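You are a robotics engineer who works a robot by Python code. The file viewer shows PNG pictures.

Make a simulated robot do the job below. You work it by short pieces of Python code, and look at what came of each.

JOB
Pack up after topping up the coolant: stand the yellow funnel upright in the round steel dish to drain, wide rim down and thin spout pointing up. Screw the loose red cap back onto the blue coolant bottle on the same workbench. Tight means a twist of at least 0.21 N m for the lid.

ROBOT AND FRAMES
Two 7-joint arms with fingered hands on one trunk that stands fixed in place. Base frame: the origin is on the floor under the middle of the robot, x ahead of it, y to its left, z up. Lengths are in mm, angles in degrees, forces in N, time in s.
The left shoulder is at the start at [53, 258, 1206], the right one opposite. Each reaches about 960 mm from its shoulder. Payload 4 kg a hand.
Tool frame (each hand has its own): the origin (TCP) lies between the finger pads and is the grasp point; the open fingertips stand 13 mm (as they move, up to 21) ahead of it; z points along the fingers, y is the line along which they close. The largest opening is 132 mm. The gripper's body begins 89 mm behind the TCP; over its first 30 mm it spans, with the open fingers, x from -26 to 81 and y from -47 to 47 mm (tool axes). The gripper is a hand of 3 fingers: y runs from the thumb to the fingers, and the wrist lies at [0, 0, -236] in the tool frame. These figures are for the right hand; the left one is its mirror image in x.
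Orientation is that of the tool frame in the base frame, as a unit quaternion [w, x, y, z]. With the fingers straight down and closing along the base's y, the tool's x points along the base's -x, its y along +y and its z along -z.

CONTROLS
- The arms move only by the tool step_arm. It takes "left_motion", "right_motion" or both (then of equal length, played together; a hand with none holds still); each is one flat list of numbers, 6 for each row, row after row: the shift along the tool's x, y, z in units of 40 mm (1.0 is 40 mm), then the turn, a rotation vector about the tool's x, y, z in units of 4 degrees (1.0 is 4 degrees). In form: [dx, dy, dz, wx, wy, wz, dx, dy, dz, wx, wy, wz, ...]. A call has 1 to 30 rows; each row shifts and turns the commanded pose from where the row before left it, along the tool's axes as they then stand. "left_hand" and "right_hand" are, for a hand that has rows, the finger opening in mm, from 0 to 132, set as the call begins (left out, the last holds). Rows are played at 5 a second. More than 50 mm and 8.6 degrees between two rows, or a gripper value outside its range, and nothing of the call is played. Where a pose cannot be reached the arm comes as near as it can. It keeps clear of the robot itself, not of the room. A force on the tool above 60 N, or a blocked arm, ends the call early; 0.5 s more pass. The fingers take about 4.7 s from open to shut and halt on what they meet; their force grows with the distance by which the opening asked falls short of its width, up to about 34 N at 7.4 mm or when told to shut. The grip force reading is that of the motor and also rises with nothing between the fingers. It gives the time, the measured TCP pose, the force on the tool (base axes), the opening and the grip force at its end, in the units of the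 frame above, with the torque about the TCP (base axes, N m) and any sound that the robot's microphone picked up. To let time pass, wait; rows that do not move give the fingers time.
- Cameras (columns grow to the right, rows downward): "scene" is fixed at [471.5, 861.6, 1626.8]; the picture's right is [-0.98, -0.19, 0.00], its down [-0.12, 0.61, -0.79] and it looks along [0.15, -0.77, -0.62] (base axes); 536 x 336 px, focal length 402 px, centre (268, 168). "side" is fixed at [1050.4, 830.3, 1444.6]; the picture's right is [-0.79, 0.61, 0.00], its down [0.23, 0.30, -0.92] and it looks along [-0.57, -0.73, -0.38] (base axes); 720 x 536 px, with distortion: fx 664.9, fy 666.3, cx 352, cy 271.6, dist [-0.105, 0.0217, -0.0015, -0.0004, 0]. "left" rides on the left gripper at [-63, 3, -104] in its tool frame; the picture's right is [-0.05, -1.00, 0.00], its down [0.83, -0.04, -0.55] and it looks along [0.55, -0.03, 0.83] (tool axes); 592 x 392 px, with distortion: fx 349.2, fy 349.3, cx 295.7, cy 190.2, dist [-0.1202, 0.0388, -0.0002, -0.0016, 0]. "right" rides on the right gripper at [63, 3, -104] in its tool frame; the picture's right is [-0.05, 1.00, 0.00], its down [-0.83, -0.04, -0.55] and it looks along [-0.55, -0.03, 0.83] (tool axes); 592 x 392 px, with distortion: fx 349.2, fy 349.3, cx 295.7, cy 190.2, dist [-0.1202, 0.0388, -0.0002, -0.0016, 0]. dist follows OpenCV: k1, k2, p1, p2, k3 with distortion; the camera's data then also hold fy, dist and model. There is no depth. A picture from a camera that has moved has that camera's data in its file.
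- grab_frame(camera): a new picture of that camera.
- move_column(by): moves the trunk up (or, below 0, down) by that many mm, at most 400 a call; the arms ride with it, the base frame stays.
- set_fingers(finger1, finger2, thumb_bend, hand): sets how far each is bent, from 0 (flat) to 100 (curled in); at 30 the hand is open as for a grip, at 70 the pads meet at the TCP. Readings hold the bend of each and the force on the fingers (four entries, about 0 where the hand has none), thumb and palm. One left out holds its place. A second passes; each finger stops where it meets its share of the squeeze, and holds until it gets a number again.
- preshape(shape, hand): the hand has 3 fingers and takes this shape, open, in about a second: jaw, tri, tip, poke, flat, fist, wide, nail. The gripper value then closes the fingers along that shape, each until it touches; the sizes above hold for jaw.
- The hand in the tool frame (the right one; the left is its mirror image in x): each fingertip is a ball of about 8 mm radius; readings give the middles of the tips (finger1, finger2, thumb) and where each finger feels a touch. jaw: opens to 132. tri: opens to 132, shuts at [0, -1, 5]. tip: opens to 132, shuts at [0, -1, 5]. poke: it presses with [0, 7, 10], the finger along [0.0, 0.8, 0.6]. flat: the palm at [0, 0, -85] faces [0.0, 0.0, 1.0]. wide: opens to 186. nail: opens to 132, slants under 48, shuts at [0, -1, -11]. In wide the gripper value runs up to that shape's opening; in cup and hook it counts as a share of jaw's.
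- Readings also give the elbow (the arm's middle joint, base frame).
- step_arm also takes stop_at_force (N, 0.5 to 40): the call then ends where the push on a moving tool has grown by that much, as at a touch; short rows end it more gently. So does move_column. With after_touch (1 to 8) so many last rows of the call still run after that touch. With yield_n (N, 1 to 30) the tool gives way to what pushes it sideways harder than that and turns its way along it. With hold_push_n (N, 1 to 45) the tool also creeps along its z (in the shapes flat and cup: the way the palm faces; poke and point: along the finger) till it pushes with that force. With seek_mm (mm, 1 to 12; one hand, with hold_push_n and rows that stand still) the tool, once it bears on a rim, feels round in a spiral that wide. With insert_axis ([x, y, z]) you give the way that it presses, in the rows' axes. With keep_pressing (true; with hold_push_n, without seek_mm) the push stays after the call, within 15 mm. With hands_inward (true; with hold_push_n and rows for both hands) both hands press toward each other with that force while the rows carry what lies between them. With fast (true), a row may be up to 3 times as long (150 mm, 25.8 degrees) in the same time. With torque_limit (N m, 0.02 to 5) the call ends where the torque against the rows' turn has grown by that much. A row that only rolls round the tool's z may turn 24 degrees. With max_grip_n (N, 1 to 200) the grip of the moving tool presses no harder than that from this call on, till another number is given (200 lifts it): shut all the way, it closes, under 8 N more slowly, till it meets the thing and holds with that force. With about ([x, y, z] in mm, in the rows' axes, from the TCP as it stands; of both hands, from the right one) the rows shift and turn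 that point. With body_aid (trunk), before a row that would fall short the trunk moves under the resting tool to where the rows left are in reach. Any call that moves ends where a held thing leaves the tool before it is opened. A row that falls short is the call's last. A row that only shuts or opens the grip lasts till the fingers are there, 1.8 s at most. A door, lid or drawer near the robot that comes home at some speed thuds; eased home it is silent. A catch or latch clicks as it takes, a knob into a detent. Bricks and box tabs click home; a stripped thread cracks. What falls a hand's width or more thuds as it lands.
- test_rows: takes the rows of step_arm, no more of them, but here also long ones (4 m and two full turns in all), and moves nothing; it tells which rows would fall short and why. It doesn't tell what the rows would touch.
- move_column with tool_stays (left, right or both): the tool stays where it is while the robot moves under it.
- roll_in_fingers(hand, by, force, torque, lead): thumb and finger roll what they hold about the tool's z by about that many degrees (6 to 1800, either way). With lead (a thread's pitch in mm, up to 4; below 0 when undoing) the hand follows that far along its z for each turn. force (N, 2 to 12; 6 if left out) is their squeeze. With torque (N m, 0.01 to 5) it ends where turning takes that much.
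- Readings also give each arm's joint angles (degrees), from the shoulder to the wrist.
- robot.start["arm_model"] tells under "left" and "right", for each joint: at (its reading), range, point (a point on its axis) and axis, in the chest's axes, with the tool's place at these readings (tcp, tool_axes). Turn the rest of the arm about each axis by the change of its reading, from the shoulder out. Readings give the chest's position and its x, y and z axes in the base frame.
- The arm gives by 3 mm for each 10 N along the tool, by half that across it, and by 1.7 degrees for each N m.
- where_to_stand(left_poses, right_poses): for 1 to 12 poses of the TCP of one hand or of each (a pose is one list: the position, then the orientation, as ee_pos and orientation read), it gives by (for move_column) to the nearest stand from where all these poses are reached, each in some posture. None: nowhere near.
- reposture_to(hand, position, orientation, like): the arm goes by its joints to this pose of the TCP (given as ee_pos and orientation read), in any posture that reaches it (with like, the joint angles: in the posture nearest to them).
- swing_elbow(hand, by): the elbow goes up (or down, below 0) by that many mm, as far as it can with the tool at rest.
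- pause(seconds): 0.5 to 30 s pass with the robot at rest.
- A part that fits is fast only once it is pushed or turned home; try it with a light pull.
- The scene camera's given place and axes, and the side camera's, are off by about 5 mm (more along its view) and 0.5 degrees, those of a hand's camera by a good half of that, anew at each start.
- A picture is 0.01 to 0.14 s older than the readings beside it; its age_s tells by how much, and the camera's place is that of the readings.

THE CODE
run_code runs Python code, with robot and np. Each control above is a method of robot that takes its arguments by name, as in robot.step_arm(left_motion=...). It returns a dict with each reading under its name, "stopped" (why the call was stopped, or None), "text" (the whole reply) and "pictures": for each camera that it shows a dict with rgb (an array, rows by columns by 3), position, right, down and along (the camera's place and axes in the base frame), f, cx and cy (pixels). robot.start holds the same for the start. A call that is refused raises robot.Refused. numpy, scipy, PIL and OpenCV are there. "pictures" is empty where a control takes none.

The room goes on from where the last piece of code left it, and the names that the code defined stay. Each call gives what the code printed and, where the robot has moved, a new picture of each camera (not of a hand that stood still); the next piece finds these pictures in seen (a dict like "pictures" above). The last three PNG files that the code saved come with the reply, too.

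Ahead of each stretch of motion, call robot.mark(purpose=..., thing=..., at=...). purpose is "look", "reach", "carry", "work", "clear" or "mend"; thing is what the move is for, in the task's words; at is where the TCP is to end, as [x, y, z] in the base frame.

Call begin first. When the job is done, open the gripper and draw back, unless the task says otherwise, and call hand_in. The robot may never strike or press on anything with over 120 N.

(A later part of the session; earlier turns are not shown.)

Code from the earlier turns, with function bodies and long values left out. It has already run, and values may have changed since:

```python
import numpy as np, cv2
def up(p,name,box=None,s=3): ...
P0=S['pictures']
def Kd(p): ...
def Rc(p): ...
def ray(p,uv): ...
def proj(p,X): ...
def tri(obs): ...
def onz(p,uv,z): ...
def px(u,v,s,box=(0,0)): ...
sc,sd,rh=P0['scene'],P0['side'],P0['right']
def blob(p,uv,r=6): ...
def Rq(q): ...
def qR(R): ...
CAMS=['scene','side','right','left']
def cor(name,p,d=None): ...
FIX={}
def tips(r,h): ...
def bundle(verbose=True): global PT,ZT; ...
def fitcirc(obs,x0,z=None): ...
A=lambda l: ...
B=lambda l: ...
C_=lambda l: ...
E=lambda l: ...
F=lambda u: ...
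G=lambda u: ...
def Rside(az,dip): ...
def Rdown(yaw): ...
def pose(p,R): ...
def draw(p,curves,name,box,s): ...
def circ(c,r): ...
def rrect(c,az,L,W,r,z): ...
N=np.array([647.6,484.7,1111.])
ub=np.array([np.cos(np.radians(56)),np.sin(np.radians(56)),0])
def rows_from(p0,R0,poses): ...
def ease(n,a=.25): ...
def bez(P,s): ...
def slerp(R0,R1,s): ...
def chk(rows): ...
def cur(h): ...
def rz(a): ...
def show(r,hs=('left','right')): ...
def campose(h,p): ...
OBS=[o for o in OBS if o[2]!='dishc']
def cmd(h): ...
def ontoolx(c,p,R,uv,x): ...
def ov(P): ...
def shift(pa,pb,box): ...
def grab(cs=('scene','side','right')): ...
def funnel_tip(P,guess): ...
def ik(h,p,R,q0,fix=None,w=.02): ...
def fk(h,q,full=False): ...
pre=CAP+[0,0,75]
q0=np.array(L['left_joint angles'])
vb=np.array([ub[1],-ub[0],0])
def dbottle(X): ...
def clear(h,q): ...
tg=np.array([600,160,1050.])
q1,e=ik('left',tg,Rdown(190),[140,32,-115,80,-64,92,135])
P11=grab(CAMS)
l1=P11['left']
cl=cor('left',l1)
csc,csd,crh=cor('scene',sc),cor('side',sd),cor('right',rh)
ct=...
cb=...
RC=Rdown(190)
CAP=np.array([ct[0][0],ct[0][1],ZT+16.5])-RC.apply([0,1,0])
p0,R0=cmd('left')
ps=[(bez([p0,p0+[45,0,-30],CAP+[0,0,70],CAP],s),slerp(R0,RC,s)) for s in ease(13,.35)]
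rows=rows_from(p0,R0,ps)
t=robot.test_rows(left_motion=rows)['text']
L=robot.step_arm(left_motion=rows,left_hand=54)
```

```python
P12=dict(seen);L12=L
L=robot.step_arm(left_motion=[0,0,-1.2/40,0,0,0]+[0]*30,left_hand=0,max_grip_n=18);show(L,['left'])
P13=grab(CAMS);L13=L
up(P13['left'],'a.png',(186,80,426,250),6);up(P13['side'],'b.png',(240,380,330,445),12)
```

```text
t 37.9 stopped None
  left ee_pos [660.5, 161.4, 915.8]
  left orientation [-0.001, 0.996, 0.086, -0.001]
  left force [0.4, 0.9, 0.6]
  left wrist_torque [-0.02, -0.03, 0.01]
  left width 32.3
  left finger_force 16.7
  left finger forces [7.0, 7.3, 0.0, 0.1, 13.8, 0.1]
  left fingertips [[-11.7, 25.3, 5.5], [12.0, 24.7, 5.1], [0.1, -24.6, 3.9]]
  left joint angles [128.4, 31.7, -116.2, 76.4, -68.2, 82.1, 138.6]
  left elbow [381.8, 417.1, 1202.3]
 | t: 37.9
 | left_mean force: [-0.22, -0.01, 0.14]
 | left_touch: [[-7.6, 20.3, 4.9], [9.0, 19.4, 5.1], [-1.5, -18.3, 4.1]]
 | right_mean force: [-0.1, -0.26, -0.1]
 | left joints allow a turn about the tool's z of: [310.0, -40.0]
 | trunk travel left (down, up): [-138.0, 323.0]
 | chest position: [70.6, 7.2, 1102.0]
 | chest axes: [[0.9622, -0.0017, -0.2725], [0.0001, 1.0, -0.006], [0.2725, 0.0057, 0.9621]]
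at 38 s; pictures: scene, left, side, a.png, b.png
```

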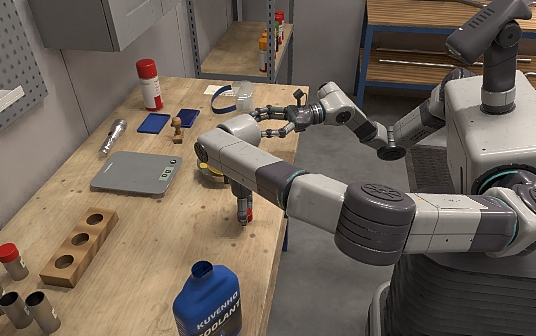

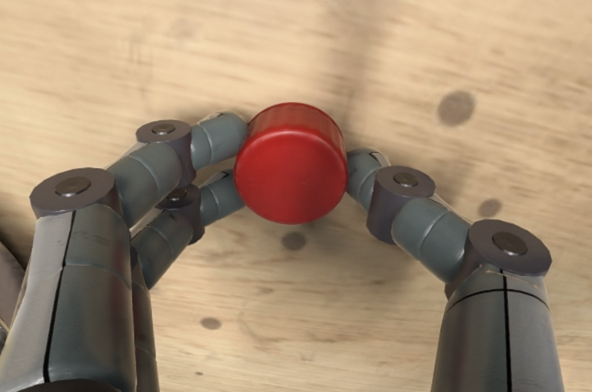

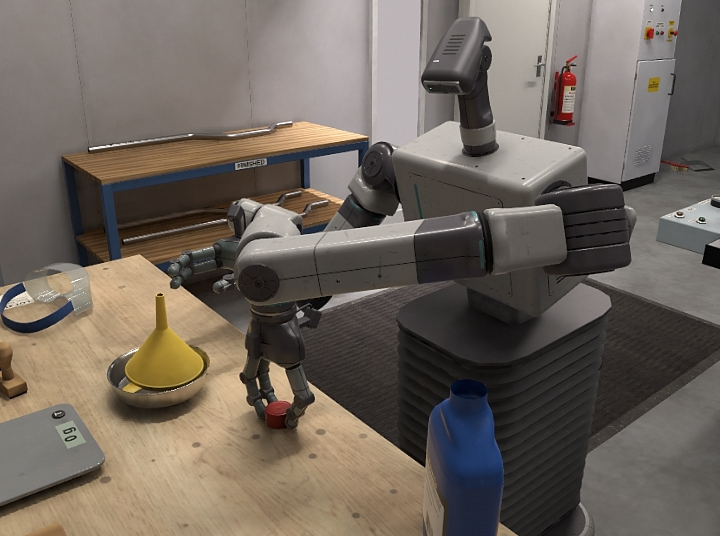

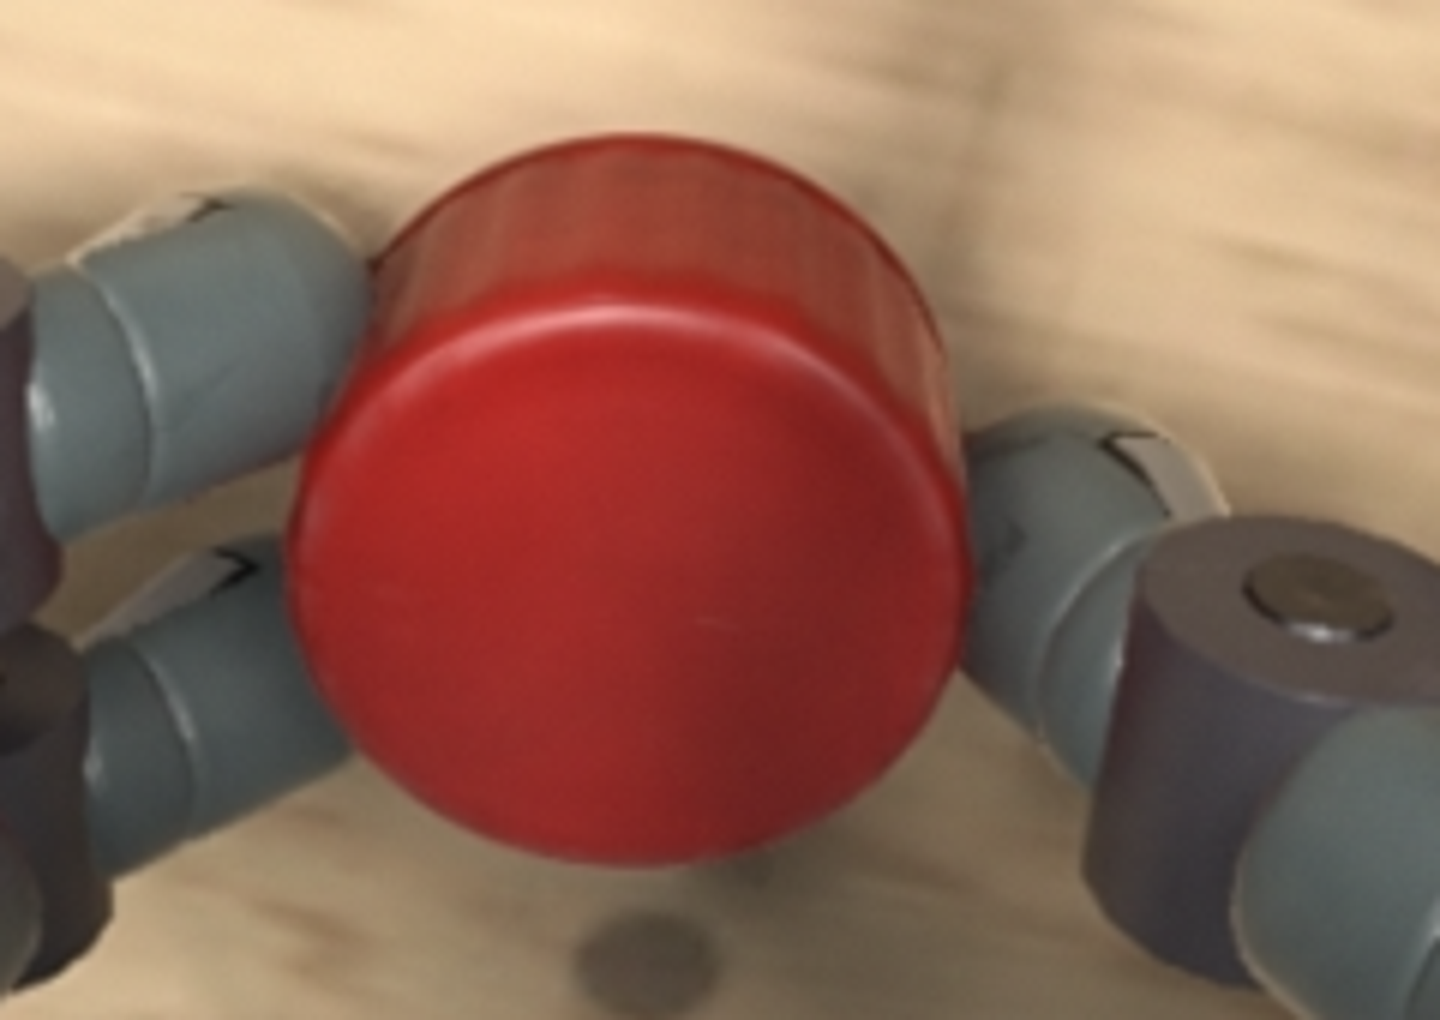

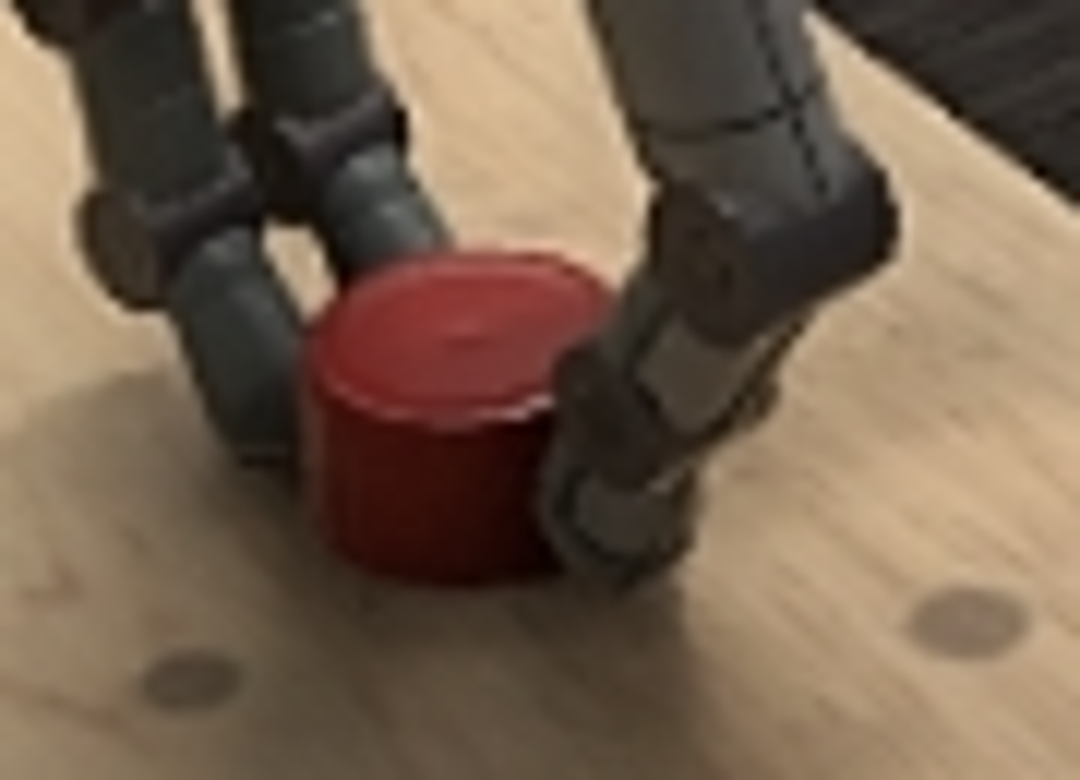

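```python
N=PT['neck'].copy()
def fitcirc_tool(P,Lr,h,uvs,x0,z=None):
    c=cor(h,P[h]);return fitcirc([(c,uvs)],x0,z)
ct=fitcirc([(cor('left',P13['left']),[px(*u,6,(186,80)) for u in[(288,560),(975,575),(635,870),(370,760),(900,755),(500,845),(780,838)]])],[660,160,918,19.5],z=918.5);print(ct)
cb=fitcirc([(cor('left',P13['left']),[px(*u,6,(186,80)) for u in[(635,131),(375,265),(480,172),(800,178),(920,300)]])],[660,160,900,19.5],z=900.3);print(cb)
p,R=cur('left');print(R.inv().apply(ct[0][:3]-p),R.inv().apply(cb[0][:3]-p))
CO=np.array([0,1.5,0])
YW=235
RN=Rdown(YW);gl=N-RN.apply(CO);gl[2]=N[2]+15.8+20
RB=Rside(57,8);GB=N-32*ub;GB[2]=1010;preB=GB-RB.apply([0,0,65])
pl,Rl=cmd('left');pr,Rr=cmd('right')
n=26
sl=np.r_[ease(21,.3),np.ones(5)];sr=np.r_[np.zeros(6),ease(20,.3)]
PL=[(bez([pl,pl+[0,0,150],[650,250,1175],[648,390,1165],gl],s),slerp(Rl,RN,s)) for s in sl]
PR=[(bez([pr,[590,60,1050],preB-RB.apply([0,0,130]),preB],s),slerp(Rr,RB,s)) for s in sr]
rl=np.round(rows_from(pl,Rl,PL),6).tolist();rr=np.round(rows_from(pr,Rr,PR),6).tolist()
print(chk(rl),chk(rr));print([(a[0].round().tolist(),b[0].round().tolist()) for a,b in zip(PL,PR)][::2])
print(robot.test_rows(left_motion=rl,right_motion=rr)['text'])
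ex=[0,0,65/3/40,0,0,0]*3
print(robot.test_rows(left_motion=rl+[0,0,12/40,0,0,0]*3,right_motion=rr+ex)['text'])
print(ik('left',gl,RN,[144,48,-119,48,-72,107,140]))
print('bottle still',shift(P0['side'],P13['side'],(420,372,510,500)),shift(P0['scene'],P13['scene'],(168,255,246,330)))
```

```text
(array([661.8, 158.4, 918.5,  19.3]), 0.27)
(array([660.4, 158.2, 900.3,  19.4]), 0.23)
[ 0.7615963   3.17257933 -2.70826724] [-0.61881943  3.16905206 15.49432708]
(26, np.float64(31.3), np.float64(2.8)) (26, np.float64(35.7), np.float64(2.1))
[([660.0, 161.0, 924.0], [665.0, -61.0, 1039.0]), ([660.0, 163.0, 954.0], [665.0, -61.0, 1039.0]), ([659.0, 173.0, 1004.0], [665.0, -61.0, 1039.0]), ([657.0, 199.0, 1060.0], [662.0, -57.0, 1039.0]), ([654.0, 237.0, 1104.0], [649.0, -35.0, 1041.0]), ([652.0, 284.0, 1134.0], [628.0, 9.0, 1043.0]), ([650.0, 338.0, 1151.0], [603.0, 73.0, 1043.0]), ([648.0, 394.0, 1156.0], [583.0, 142.0, 1041.0]), ([648.0, 443.0, 1153.0], [570.0, 211.0, 1038.0]), ([647.0, 473.0, 1149.0], [565.0, 278.0, 1034.0]), ([647.0, 486.0, 1147.0], [571.0, 339.0, 1028.0]), ([647.0, 486.0, 1147.0], [583.0, 380.0, 1023.0]), ([647.0, 486.0, 1147.0], [593.0, 400.0, 1020.0])]
right hand would fall short: row 14, 15, 16 (row 14: joint 5 at its end (1 is at the shoulder); short by 18.0 mm and 1.0 degrees; another posture of the arm reaches the last pose; with body_aid the robot looks for a place from which the rows are in reach)
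left fingertips at the last pose, as now bent (base frame): [[659.0, 462.0, 1141.0], [672.0, 483.0, 1141.0], [625.0, 500.0, 1141.0]]
right fingertips at the last pose, as now bent (base frame): [[635.0, 387.0, 1032.0], [632.0, 384.0, 1008.0], [560.0, 431.0, 1021.0]]
right hand would fall short: row 14, 15, 16 (row 14: joint 5 at its end (1 is at the shoulder); short by 18.0 mm and 1.0 degrees; another posture of the arm reaches the last pose; with body_aid the robot looks for a place from which the rows are in reach)
left fingertips at the last pose, as now bent (base frame): [[659.0, 462.0, 1105.0], [672.0, 482.0, 1105.0], [625.0, 500.0, 1105.0]]
right fingertips at the last pose, as now bent (base frame): [[670.0, 441.0, 1023.0], [667.0, 438.0, 999.0], [594.0, 486.0, 1011.0]]
(array([ 147.81915543,   48.72709796, -118.91787224,   49.27212973,
        -72.45647622,  110.97792206,  141.85051867]), np.float64(0.0006512382293465879))
bottle still (array([-0.06, -0.02]), 0.973) (array([ 0.04, -0.09]), 0.979)
at 38 s; pictures: scene, side
```

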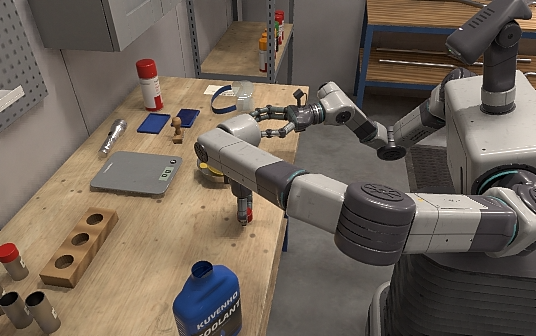

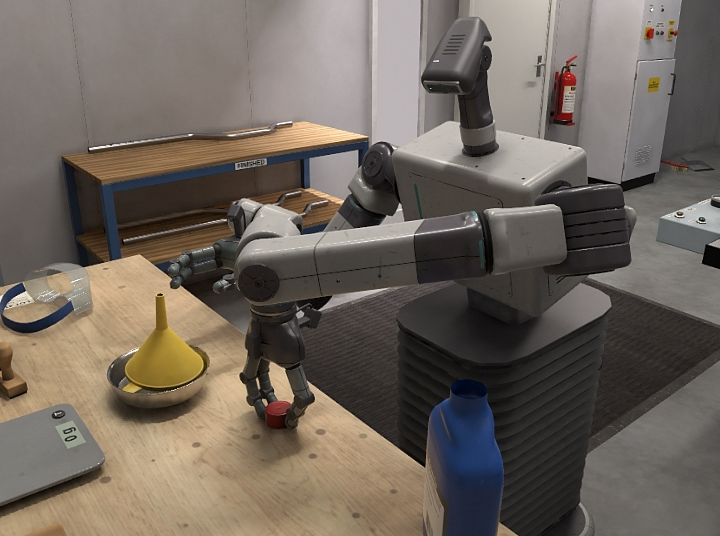

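```python
for az,dip in[(57,8),(60,5),(62,5),(60,0)]:
    for nm,back in(('pre',65),('grip',0)):
        R=Rside(az,dip);p=GB-R.apply([0,0,back])
        for j2 in(-20,-15,-10):
            q,e=ik('right',p,R,[80,j2,-40,50,-150,30,-80],(1,j2),.002);print(az,dip,nm,q.round(),round(e,1),fk('right',q,True)[2][3].round())
for az,dip,pw in[(57,8,1),(60,5,1),(60,5,2),(60,3,2),(62,3,2)]:
    RB=Rside(az,dip);preB=GB-RB.apply([0,0,65])
    PR=[(bez([pr,[620,60,1045],preB-RB.apply([0,0,90]),preB],s),slerp(Rr,RB,1-(1-s)**pw)) for s in np.clip(sr,0,1)]
    rr=np.round(rows_from(pr,Rr,PR),6).tolist()
    print(az,dip,pw,robot.test_rows(left_motion=rl+[0,0,12/40,0,0,0]*3,right_motion=rr+ex)['text'].split('\n')[0])
```

```text
57 8 pre [  63.  -20.  -48.   78. -160.   39.  -83.] 0.0 [ 353. -113.  890.]
57 8 pre [  72.  -15.  -56.   78. -159.   38.  -70.] 0.0 [ 388. -138.  924.]
57 8 pre [  88.  -10.  -71.   78. -158.   35.  -46.] 0.0 [ 428. -163.  998.]
57 8 grip [  99.  -20.  -80.   56. -153.   23.  -38.] 0.2 [ 417. -105. 1057.]
57 8 grip [  99.  -19.  -81.   58. -154.   23.  -37.] 4.0 [ 419. -110. 1057.]
57 8 grip [  99.  -19.  -81.   59. -154.   23.  -37.] 7.6 [ 421. -114. 1057.]
60 5 pre [  59.  -20.  -46.   76. -153.   34.  -94.] 0.0 [ 342. -114.  877.]
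60 5 pre [  68.  -15.  -54.   76. -153.   32.  -81.] 0.0 [ 376. -139.  904.]
60 5 pre [  80.  -10.  -65.   77. -155.   29.  -60.] 0.0 [ 414. -164.  957.]
60 5 grip [  89.  -20.  -71.   55. -150.   19.  -58.] 0.0 [ 410. -107. 1010.]
60 5 grip [  98.  -19.  -81.   57. -156.   18.  -36.] 3.2 [ 421. -114. 1051.]
60 5 grip [  98.  -18.  -81.   59. -156.   18.  -36.] 6.8 [ 422. -118. 1051.]
62 5 pre [  59.  -20.  -45.   75. -147.   33. -100.] 0.0 [ 342. -114.  877.]
62 5 pre [  67.  -15.  -53.   75. -147.   30.  -88.] 0.0 [ 375. -139.  902.]
62 5 pre [  78.  -10.  -63.   75. -149.   27.  -68.] 0.0 [ 411. -165.  950.]
62 5 grip [  88.  -20.  -70.   53. -140.   16.  -70.] 0.0 [ 408. -108. 1004.]
62 5 grip [  98.  -18.  -82.   56. -149.   15.  -42.] 2.9 [ 421. -115. 1053.]
62 5 grip [  98.  -17.  -82.   57. -150.   15.  -41.] 6.6 [ 423. -120. 1052.]
60 0 pre [  55.  -20.  -46.   76. -151.   26. -100.] 0.0 [ 328. -114.  862.]
60 0 pre [  64.  -15.  -53.   76. -155.   25.  -83.] 0.0 [ 363. -139.  886.]
60 0 pre [  75.  -10.  -64.   78. -163.   24.  -58.] 0.0 [ 403. -165.  934.]
60 0 grip [  85.  -20.  -68.   57. -162.   15.  -51.] 0.0 [ 404. -108.  990.]
60 0 grip [  89.  -19.  -73.   58. -164.   16.  -43.] 3.8 [ 412. -114. 1006.]
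60 0 grip [  90.  -18.  -74.   59. -164.   16.  -40.] 7.5 [ 416. -119. 1013.]
57 8 1 right hand would fall short: row 14, 15, 16, 17 (row 14: joint 5 at its end (1 is at the shoulder); short by 16.0 mm and 0.0 degrees; another posture of the arm reaches the last pose; with body_aid the robot looks for a place from which the rows are in reach)
60 5 1 right hand would fall short: row 15, 16, 17, 18, 19 (row 15: the arm would meet the robot's body; short by 18.0 mm and 1.0 degrees; another posture of the arm reaches the last pose; with body_aid the robot looks for a place from which the rows are in reach)
60 5 2 every row is in reach
60 3 2 every row is in reach
62 3 2 every row is in reach
at 38 s; pictures: scene, side
```

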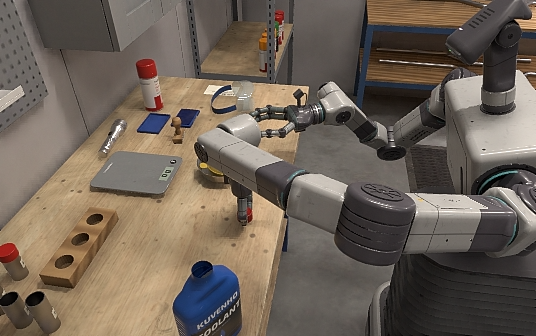

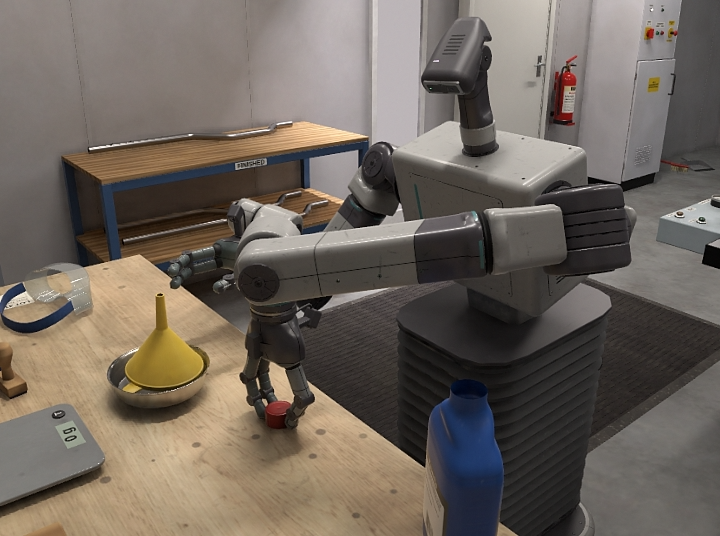

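```python
RB=Rside(60,5);preB=GB-RB.apply([0,0,65])
PR=[(bez([pr,[620,60,1045],preB-RB.apply([0,0,90]),preB],s),slerp(Rr,RB,1-(1-s)**2)) for s in np.clip(sr,0,1)]
rr=np.round(rows_from(pr,Rr,PR),6).tolist()
robot.mark(purpose='carry',thing='red cap',at=[float(gl[0]),float(gl[1]),1120.])
L=robot.step_arm(left_motion=rl,right_motion=rr,right_hand=92);show(L);print(gl,preB)
P14=grab(CAMS);L14=L
```

```text
t 43.4 stopped None
  left ee_pos [644.4, 486.5, 1146.0]
  left orientation [0.001, 0.887, 0.461, -0.002]
  left force [0.3, -0.4, -0.6]
  left wrist_torque [-0.02, -0.02, 0.02]
  left width 31.9
  left finger_force 18.7
  left finger forces [8.0, 8.7, 0.0, 0.0, 16.1, 0.0]
  left fingertips [[-11.7, 24.1, 5.0], [11.9, 23.3, 4.2], [0.1, -24.6, 3.9]]
  left joint angles [150.1, 48.4, -122.2, 50.3, -70.5, 109.9, 142.2]
  left elbow [285.0, 493.3, 1250.6]
  right ee_pos [598.0, 403.2, 1017.5]
  right orientation [-0.34, 0.64, 0.369, 0.582]
  right force [-0.8, -0.1, 0.1]
  right wrist_torque [-0.01, 0.01, 0.02]
  right width 91.2
  right finger_force 0.0
  right finger forces [0.1, 0.0, 0.0, 0.0, 0.0, 0.1]
  right fingertips [[12.2, 53.3, 6.1], [-11.8, 54.0, 5.4], [-0.2, -55.1, 3.3]]
  right joint angles [65.1, -16.6, -50.3, 76.4, -152.1, 32.4, -86.2]
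  right elbow [352.8, -139.3, 901.4]
 | t: 43.4
 | left_touch: [[-8.0, 19.5, 4.8], [9.1, 17.5, 4.8], [-1.0, -18.4, 3.8]]
 | left joints allow a turn about the tool's z of: [310.0, -30.0]
 | right joints allow a turn about the tool's z of: [10.0, -150.0]
 | trunk travel left (down, up): [-138.0, 323.0]
 | chest position: [71.1, 9.1, 1102.4]
 | chest axes: [[0.9616, -0.0024, -0.2743], [0.0, 1.0, -0.0086], [0.2743, 0.0083, 0.9616]]
[ 647.20054742  485.62449327 1146.58979657] [ 598.15877489  402.15748177 1015.66512328]
at 43 s; pictures: scene, right, left, side
```

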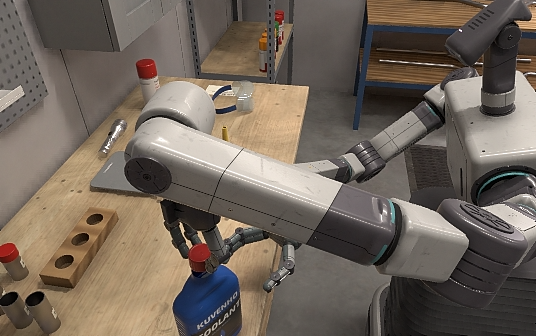

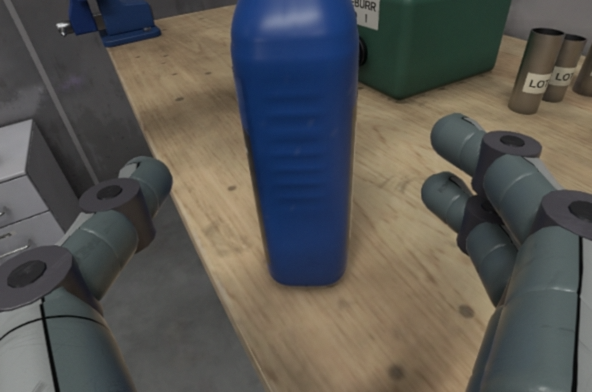

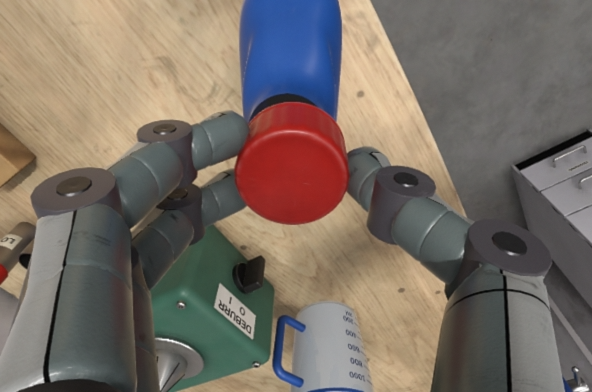

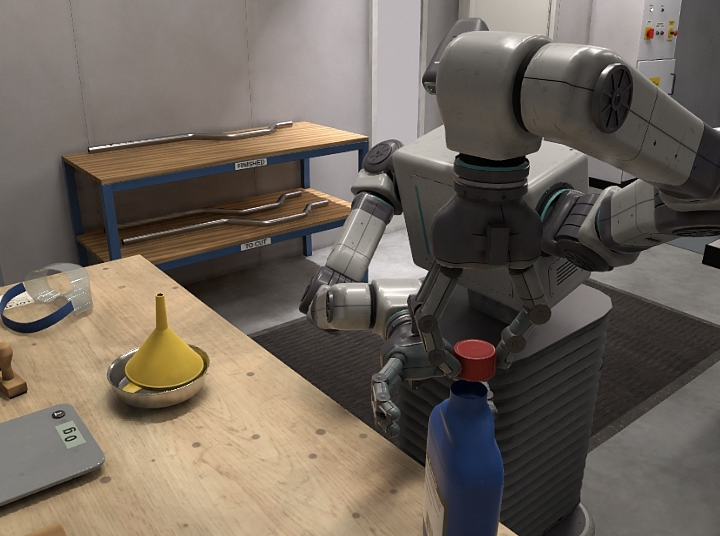

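```python
cs=[rrect(N,56.5,108,60,15,z) for z in (903,1010,1050)]+[circ(N,17.2)]
draw(cor('right',P14['right']),cs,'a.png',(120,0,480,310),3)
draw(cor('left',P14['left']),cs,'b.png',(186,0,400,240),5)
p,R=cur('left');CO=np.array([0,1.3,0])
cs=[circ(N,17.2),circ(p+R.apply(CO+[0,0,15.6]),19.5),circ(p+R.apply(CO+[0,0,-4.5]),19.1)]
draw(cor('side',P14['side']),cs,'c.png',(425,325,525,420),11)
pr,Rr=cmd('right')
for az in(57,58,59,60):
    RB=Rside(az,5)
    rr=rows_from(pr,Rr,[(pr+(GB-pr)*s,slerp(Rr,RB,s)) for s in ease(6,.4)])
    print(az,robot.test_rows(right_motion=rr)['text'])
```

```text
57 every row is in reach
right fingertips at the last pose, as now bent (base frame): [[679.0, 434.0, 1022.0], [678.0, 432.0, 998.0], [587.0, 491.0, 1010.0]]
58 every row is in reach
right fingertips at the last pose, as now bent (base frame): [[680.0, 435.0, 1022.0], [678.0, 433.0, 998.0], [586.0, 491.0, 1010.0]]
59 every row is in reach
right fingertips at the last pose, as now bent (base frame): [[680.0, 436.0, 1022.0], [679.0, 434.0, 998.0], [585.0, 490.0, 1010.0]]
60 every row is in reach
right fingertips at the last pose, as now bent (base frame): [[680.0, 437.0, 1022.0], [679.0, 435.0, 998.0], [585.0, 489.0, 1010.0]]
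at 43 s; pictures: scene, side, a.png, b.png, c.png
```

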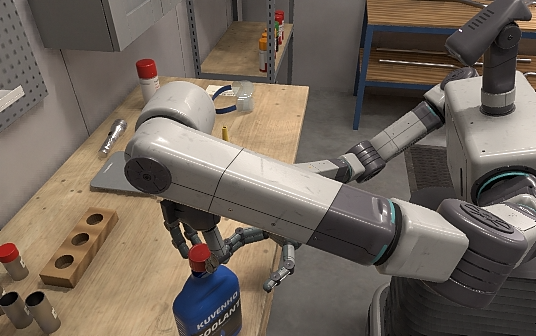

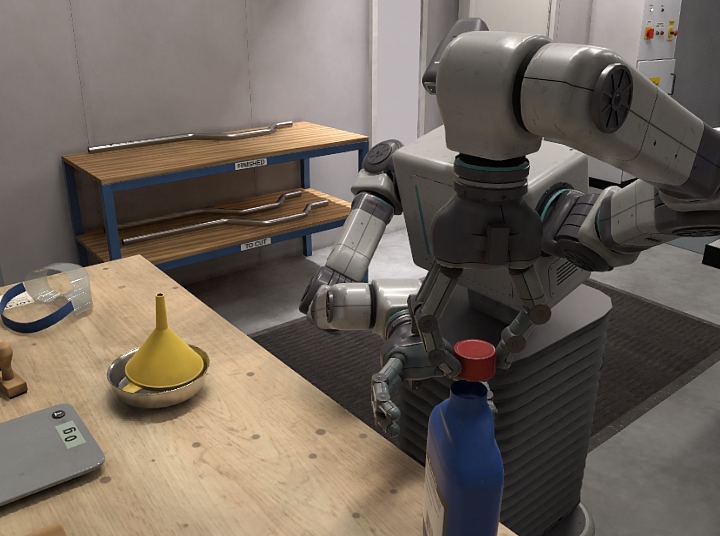

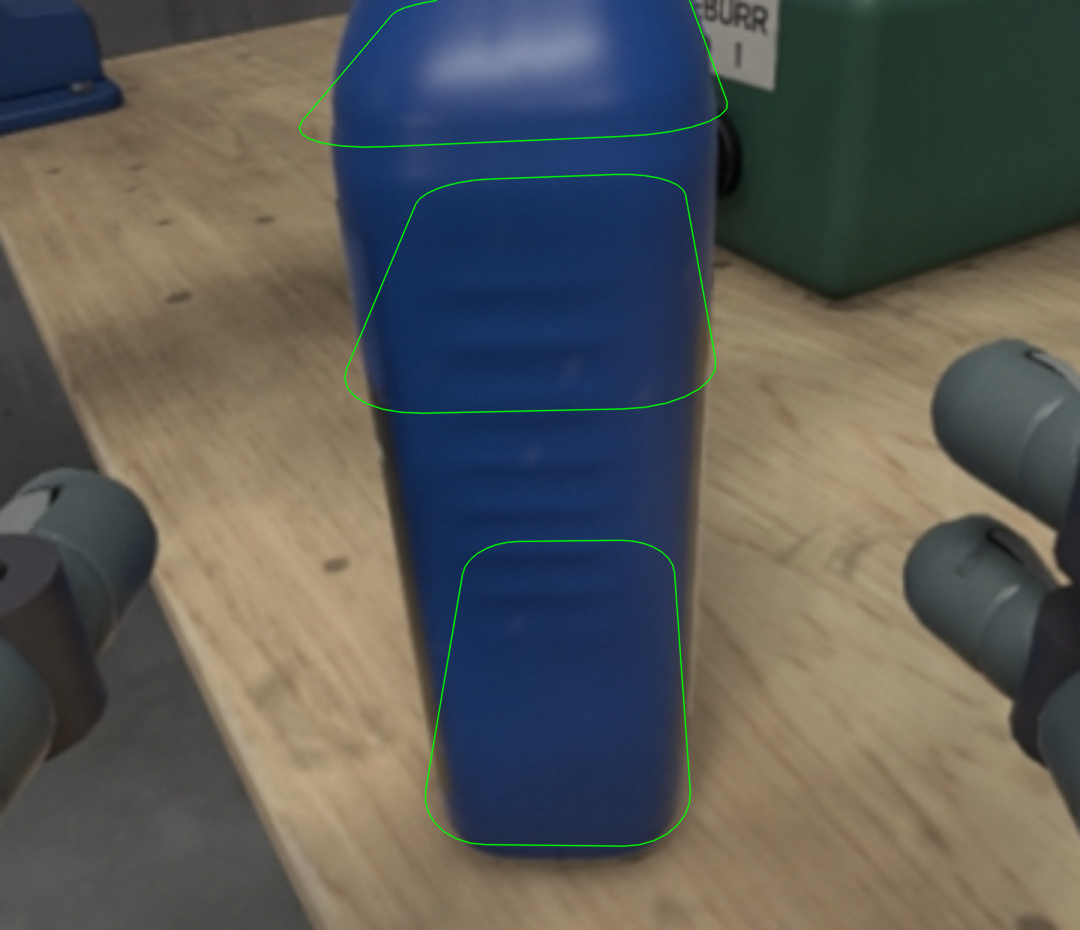

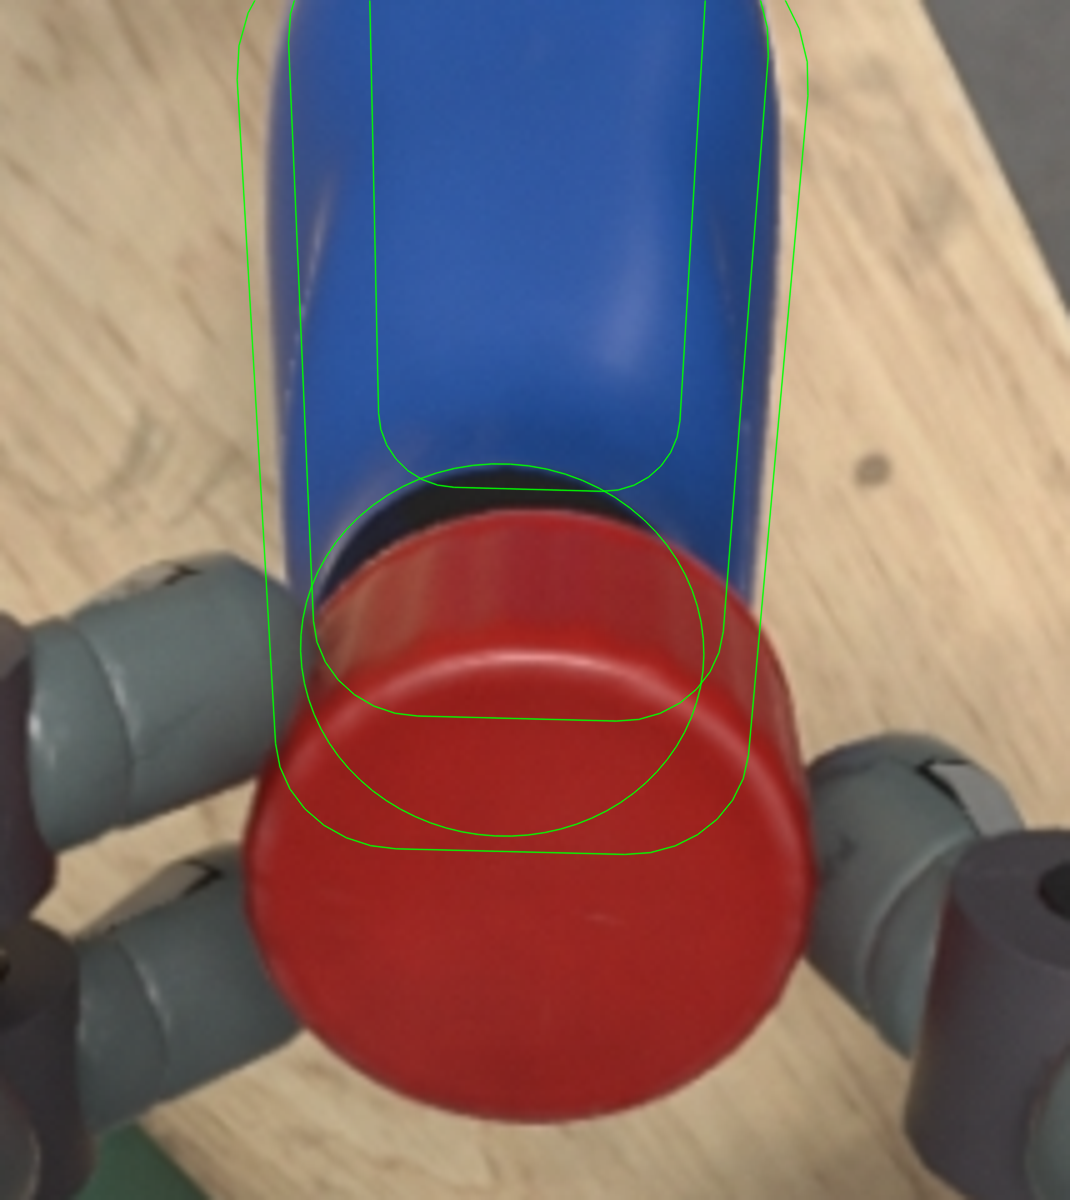

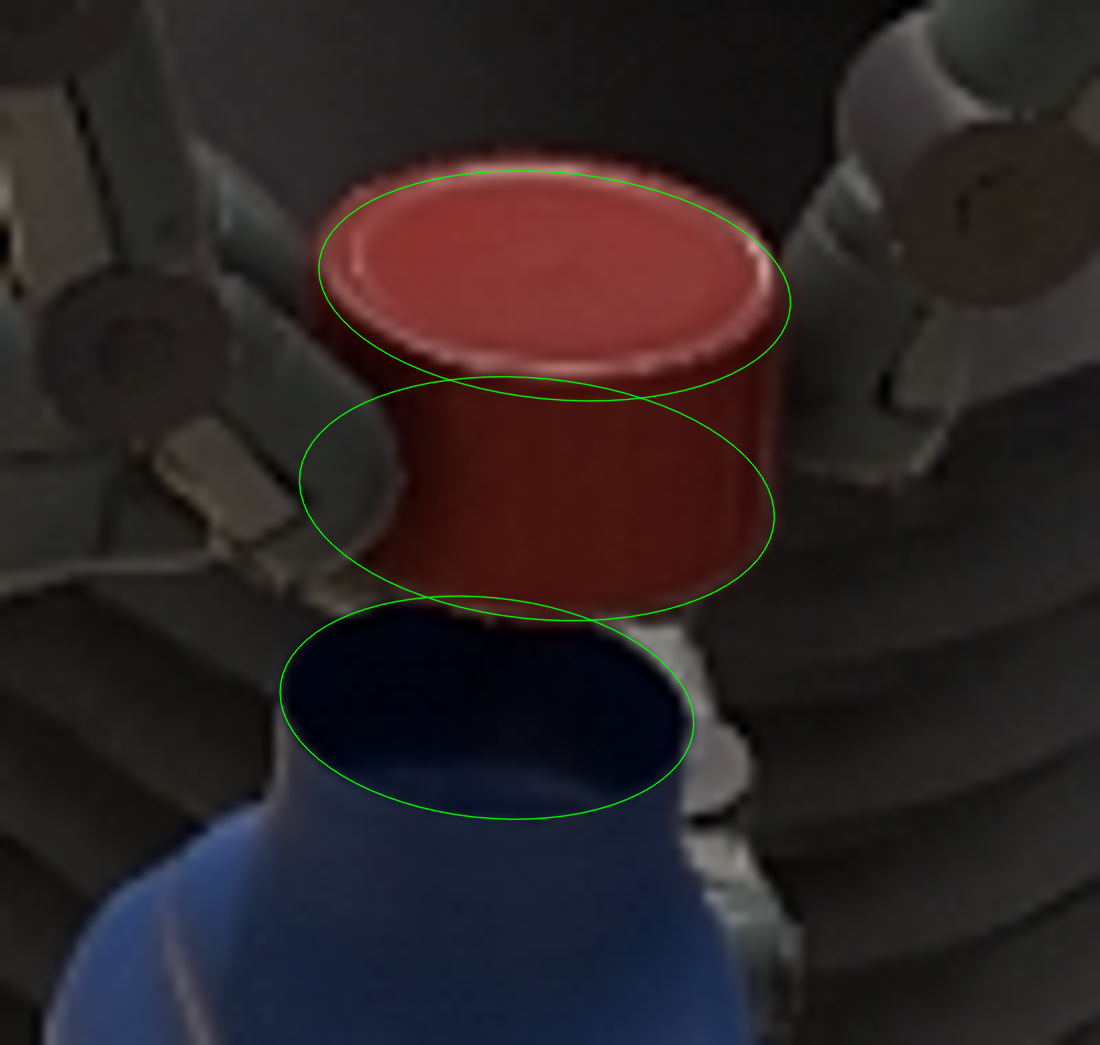

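```python
RB=Rside(58,5);GB2=GB+RB.apply([0,.8,0])
rr=rows_from(pr,Rr,[(pr+(GB2-pr)*s,slerp(Rr,RB,s)) for s in ease(6,.4)])
robot.mark(purpose='reach',thing='blue coolant bottle',at=GB2.tolist())
L=robot.step_arm(right_motion=rr,right_hand=76);print(L['stopped'],L['right_ee_pos'],GB2,L['right_force'],L['right_joint angles'])
if L['stopped'] is None and np.linalg.norm(L['right_ee_pos']-GB2)<3.5:
    L=robot.step_arm(right_motion=[0]*6,right_hand=0,max_grip_n=20)
show(L)
P15=grab(CAMS);L15=L
print('bottle',shift(P14['side'],P15['side'],(422,440,510,510)),shift(P14['side'],P15['side'],(448,384,488,404)),shift(P14['scene'],P15['scene'],(168,290,235,330)))
up(P15['side'],'a.png',(435,330,510,410),14);up(P15['scene'],'b.png',(180,235,225,290),18);up(P15['left'],'c.png',(216,80,366,230),8)
```

```text
None [632.4, 456.9, 1009.7] [ 631.21354106  457.81099088 1010.        ] [1.2, -0.5, -0.3] [80.9, -21.8, -60.8, 56.9, -154.8, 21.8, -67.8]
t 46.8 stopped None
  left ee_pos [644.3, 486.6, 1145.9]
  left orientation [0.001, 0.887, 0.461, -0.002]
  left force [-0.2, -0.5, -0.3]
  left wrist_torque [-0.01, 0.0, -0.01]
  left width 31.9
  left finger_force 18.0
  left finger forces [7.9, 8.8, 0.0, 0.0, 16.1, 0.1]
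  left fingertips [[-11.7, 24.1, 5.0], [11.9, 23.3, 4.2], [0.1, -24.6, 3.9]]
  left joint angles [150.1, 48.4, -122.2, 50.4, -70.5, 109.9, 142.2]
  left elbow [285.0, 493.3, 1250.6]
  right ee_pos [630.7, 457.1, 1008.6]
  right orientation [-0.328, 0.644, 0.358, 0.591]
  right force [0.0, 1.8, 0.9]
  right wrist_torque [0.0, -0.02, 0.0]
  right width 50.8
  right finger_force 20.1
  right finger forces [8.9, 8.6, 0.0, 0.0, 18.2, 0.0]
  right fingertips [[11.8, 32.6, 4.4], [-11.3, 32.8, 4.6], [-0.8, -35.0, 3.9]]
  right joint angles [80.9, -21.9, -60.8, 56.8, -154.7, 21.8, -67.9]
  right elbow [380.9, -106.6, 980.0]
 | t: 46.8
 | left_mean force: [0.0, 0.15, -0.11]
 | left_touch: [[-8.0, 18.7, 5.5], [9.1, 18.5, 5.2], [-0.7, -18.0, 4.1]]
 | right_mean force: [0.08, 0.18, 0.1]
 | right_touch: [[12.2, 27.5, 5.3], [-11.0, 27.5, 5.6], [-0.2, -28.9, 3.1]]
 | right joints allow a turn about the tool's z of: [240.0, -160.0]
 | trunk travel left (down, up): [-138.0, 323.0]
 | chest position: [70.5, 9.2, 1103.0]
 | chest axes: [[0.9619, -0.0024, -0.2735], [0.0, 1.0, -0.0089], [0.2735, 0.0085, 0.9618]]
bottle (array([2.66, 8.77]), 0.921) (array([-0.25, -0.28]), 0.759) (array([-0.03, -0.18]), 0.974)
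at 47 s; pictures: scene, right, side, a.png, b.png, c.png
```

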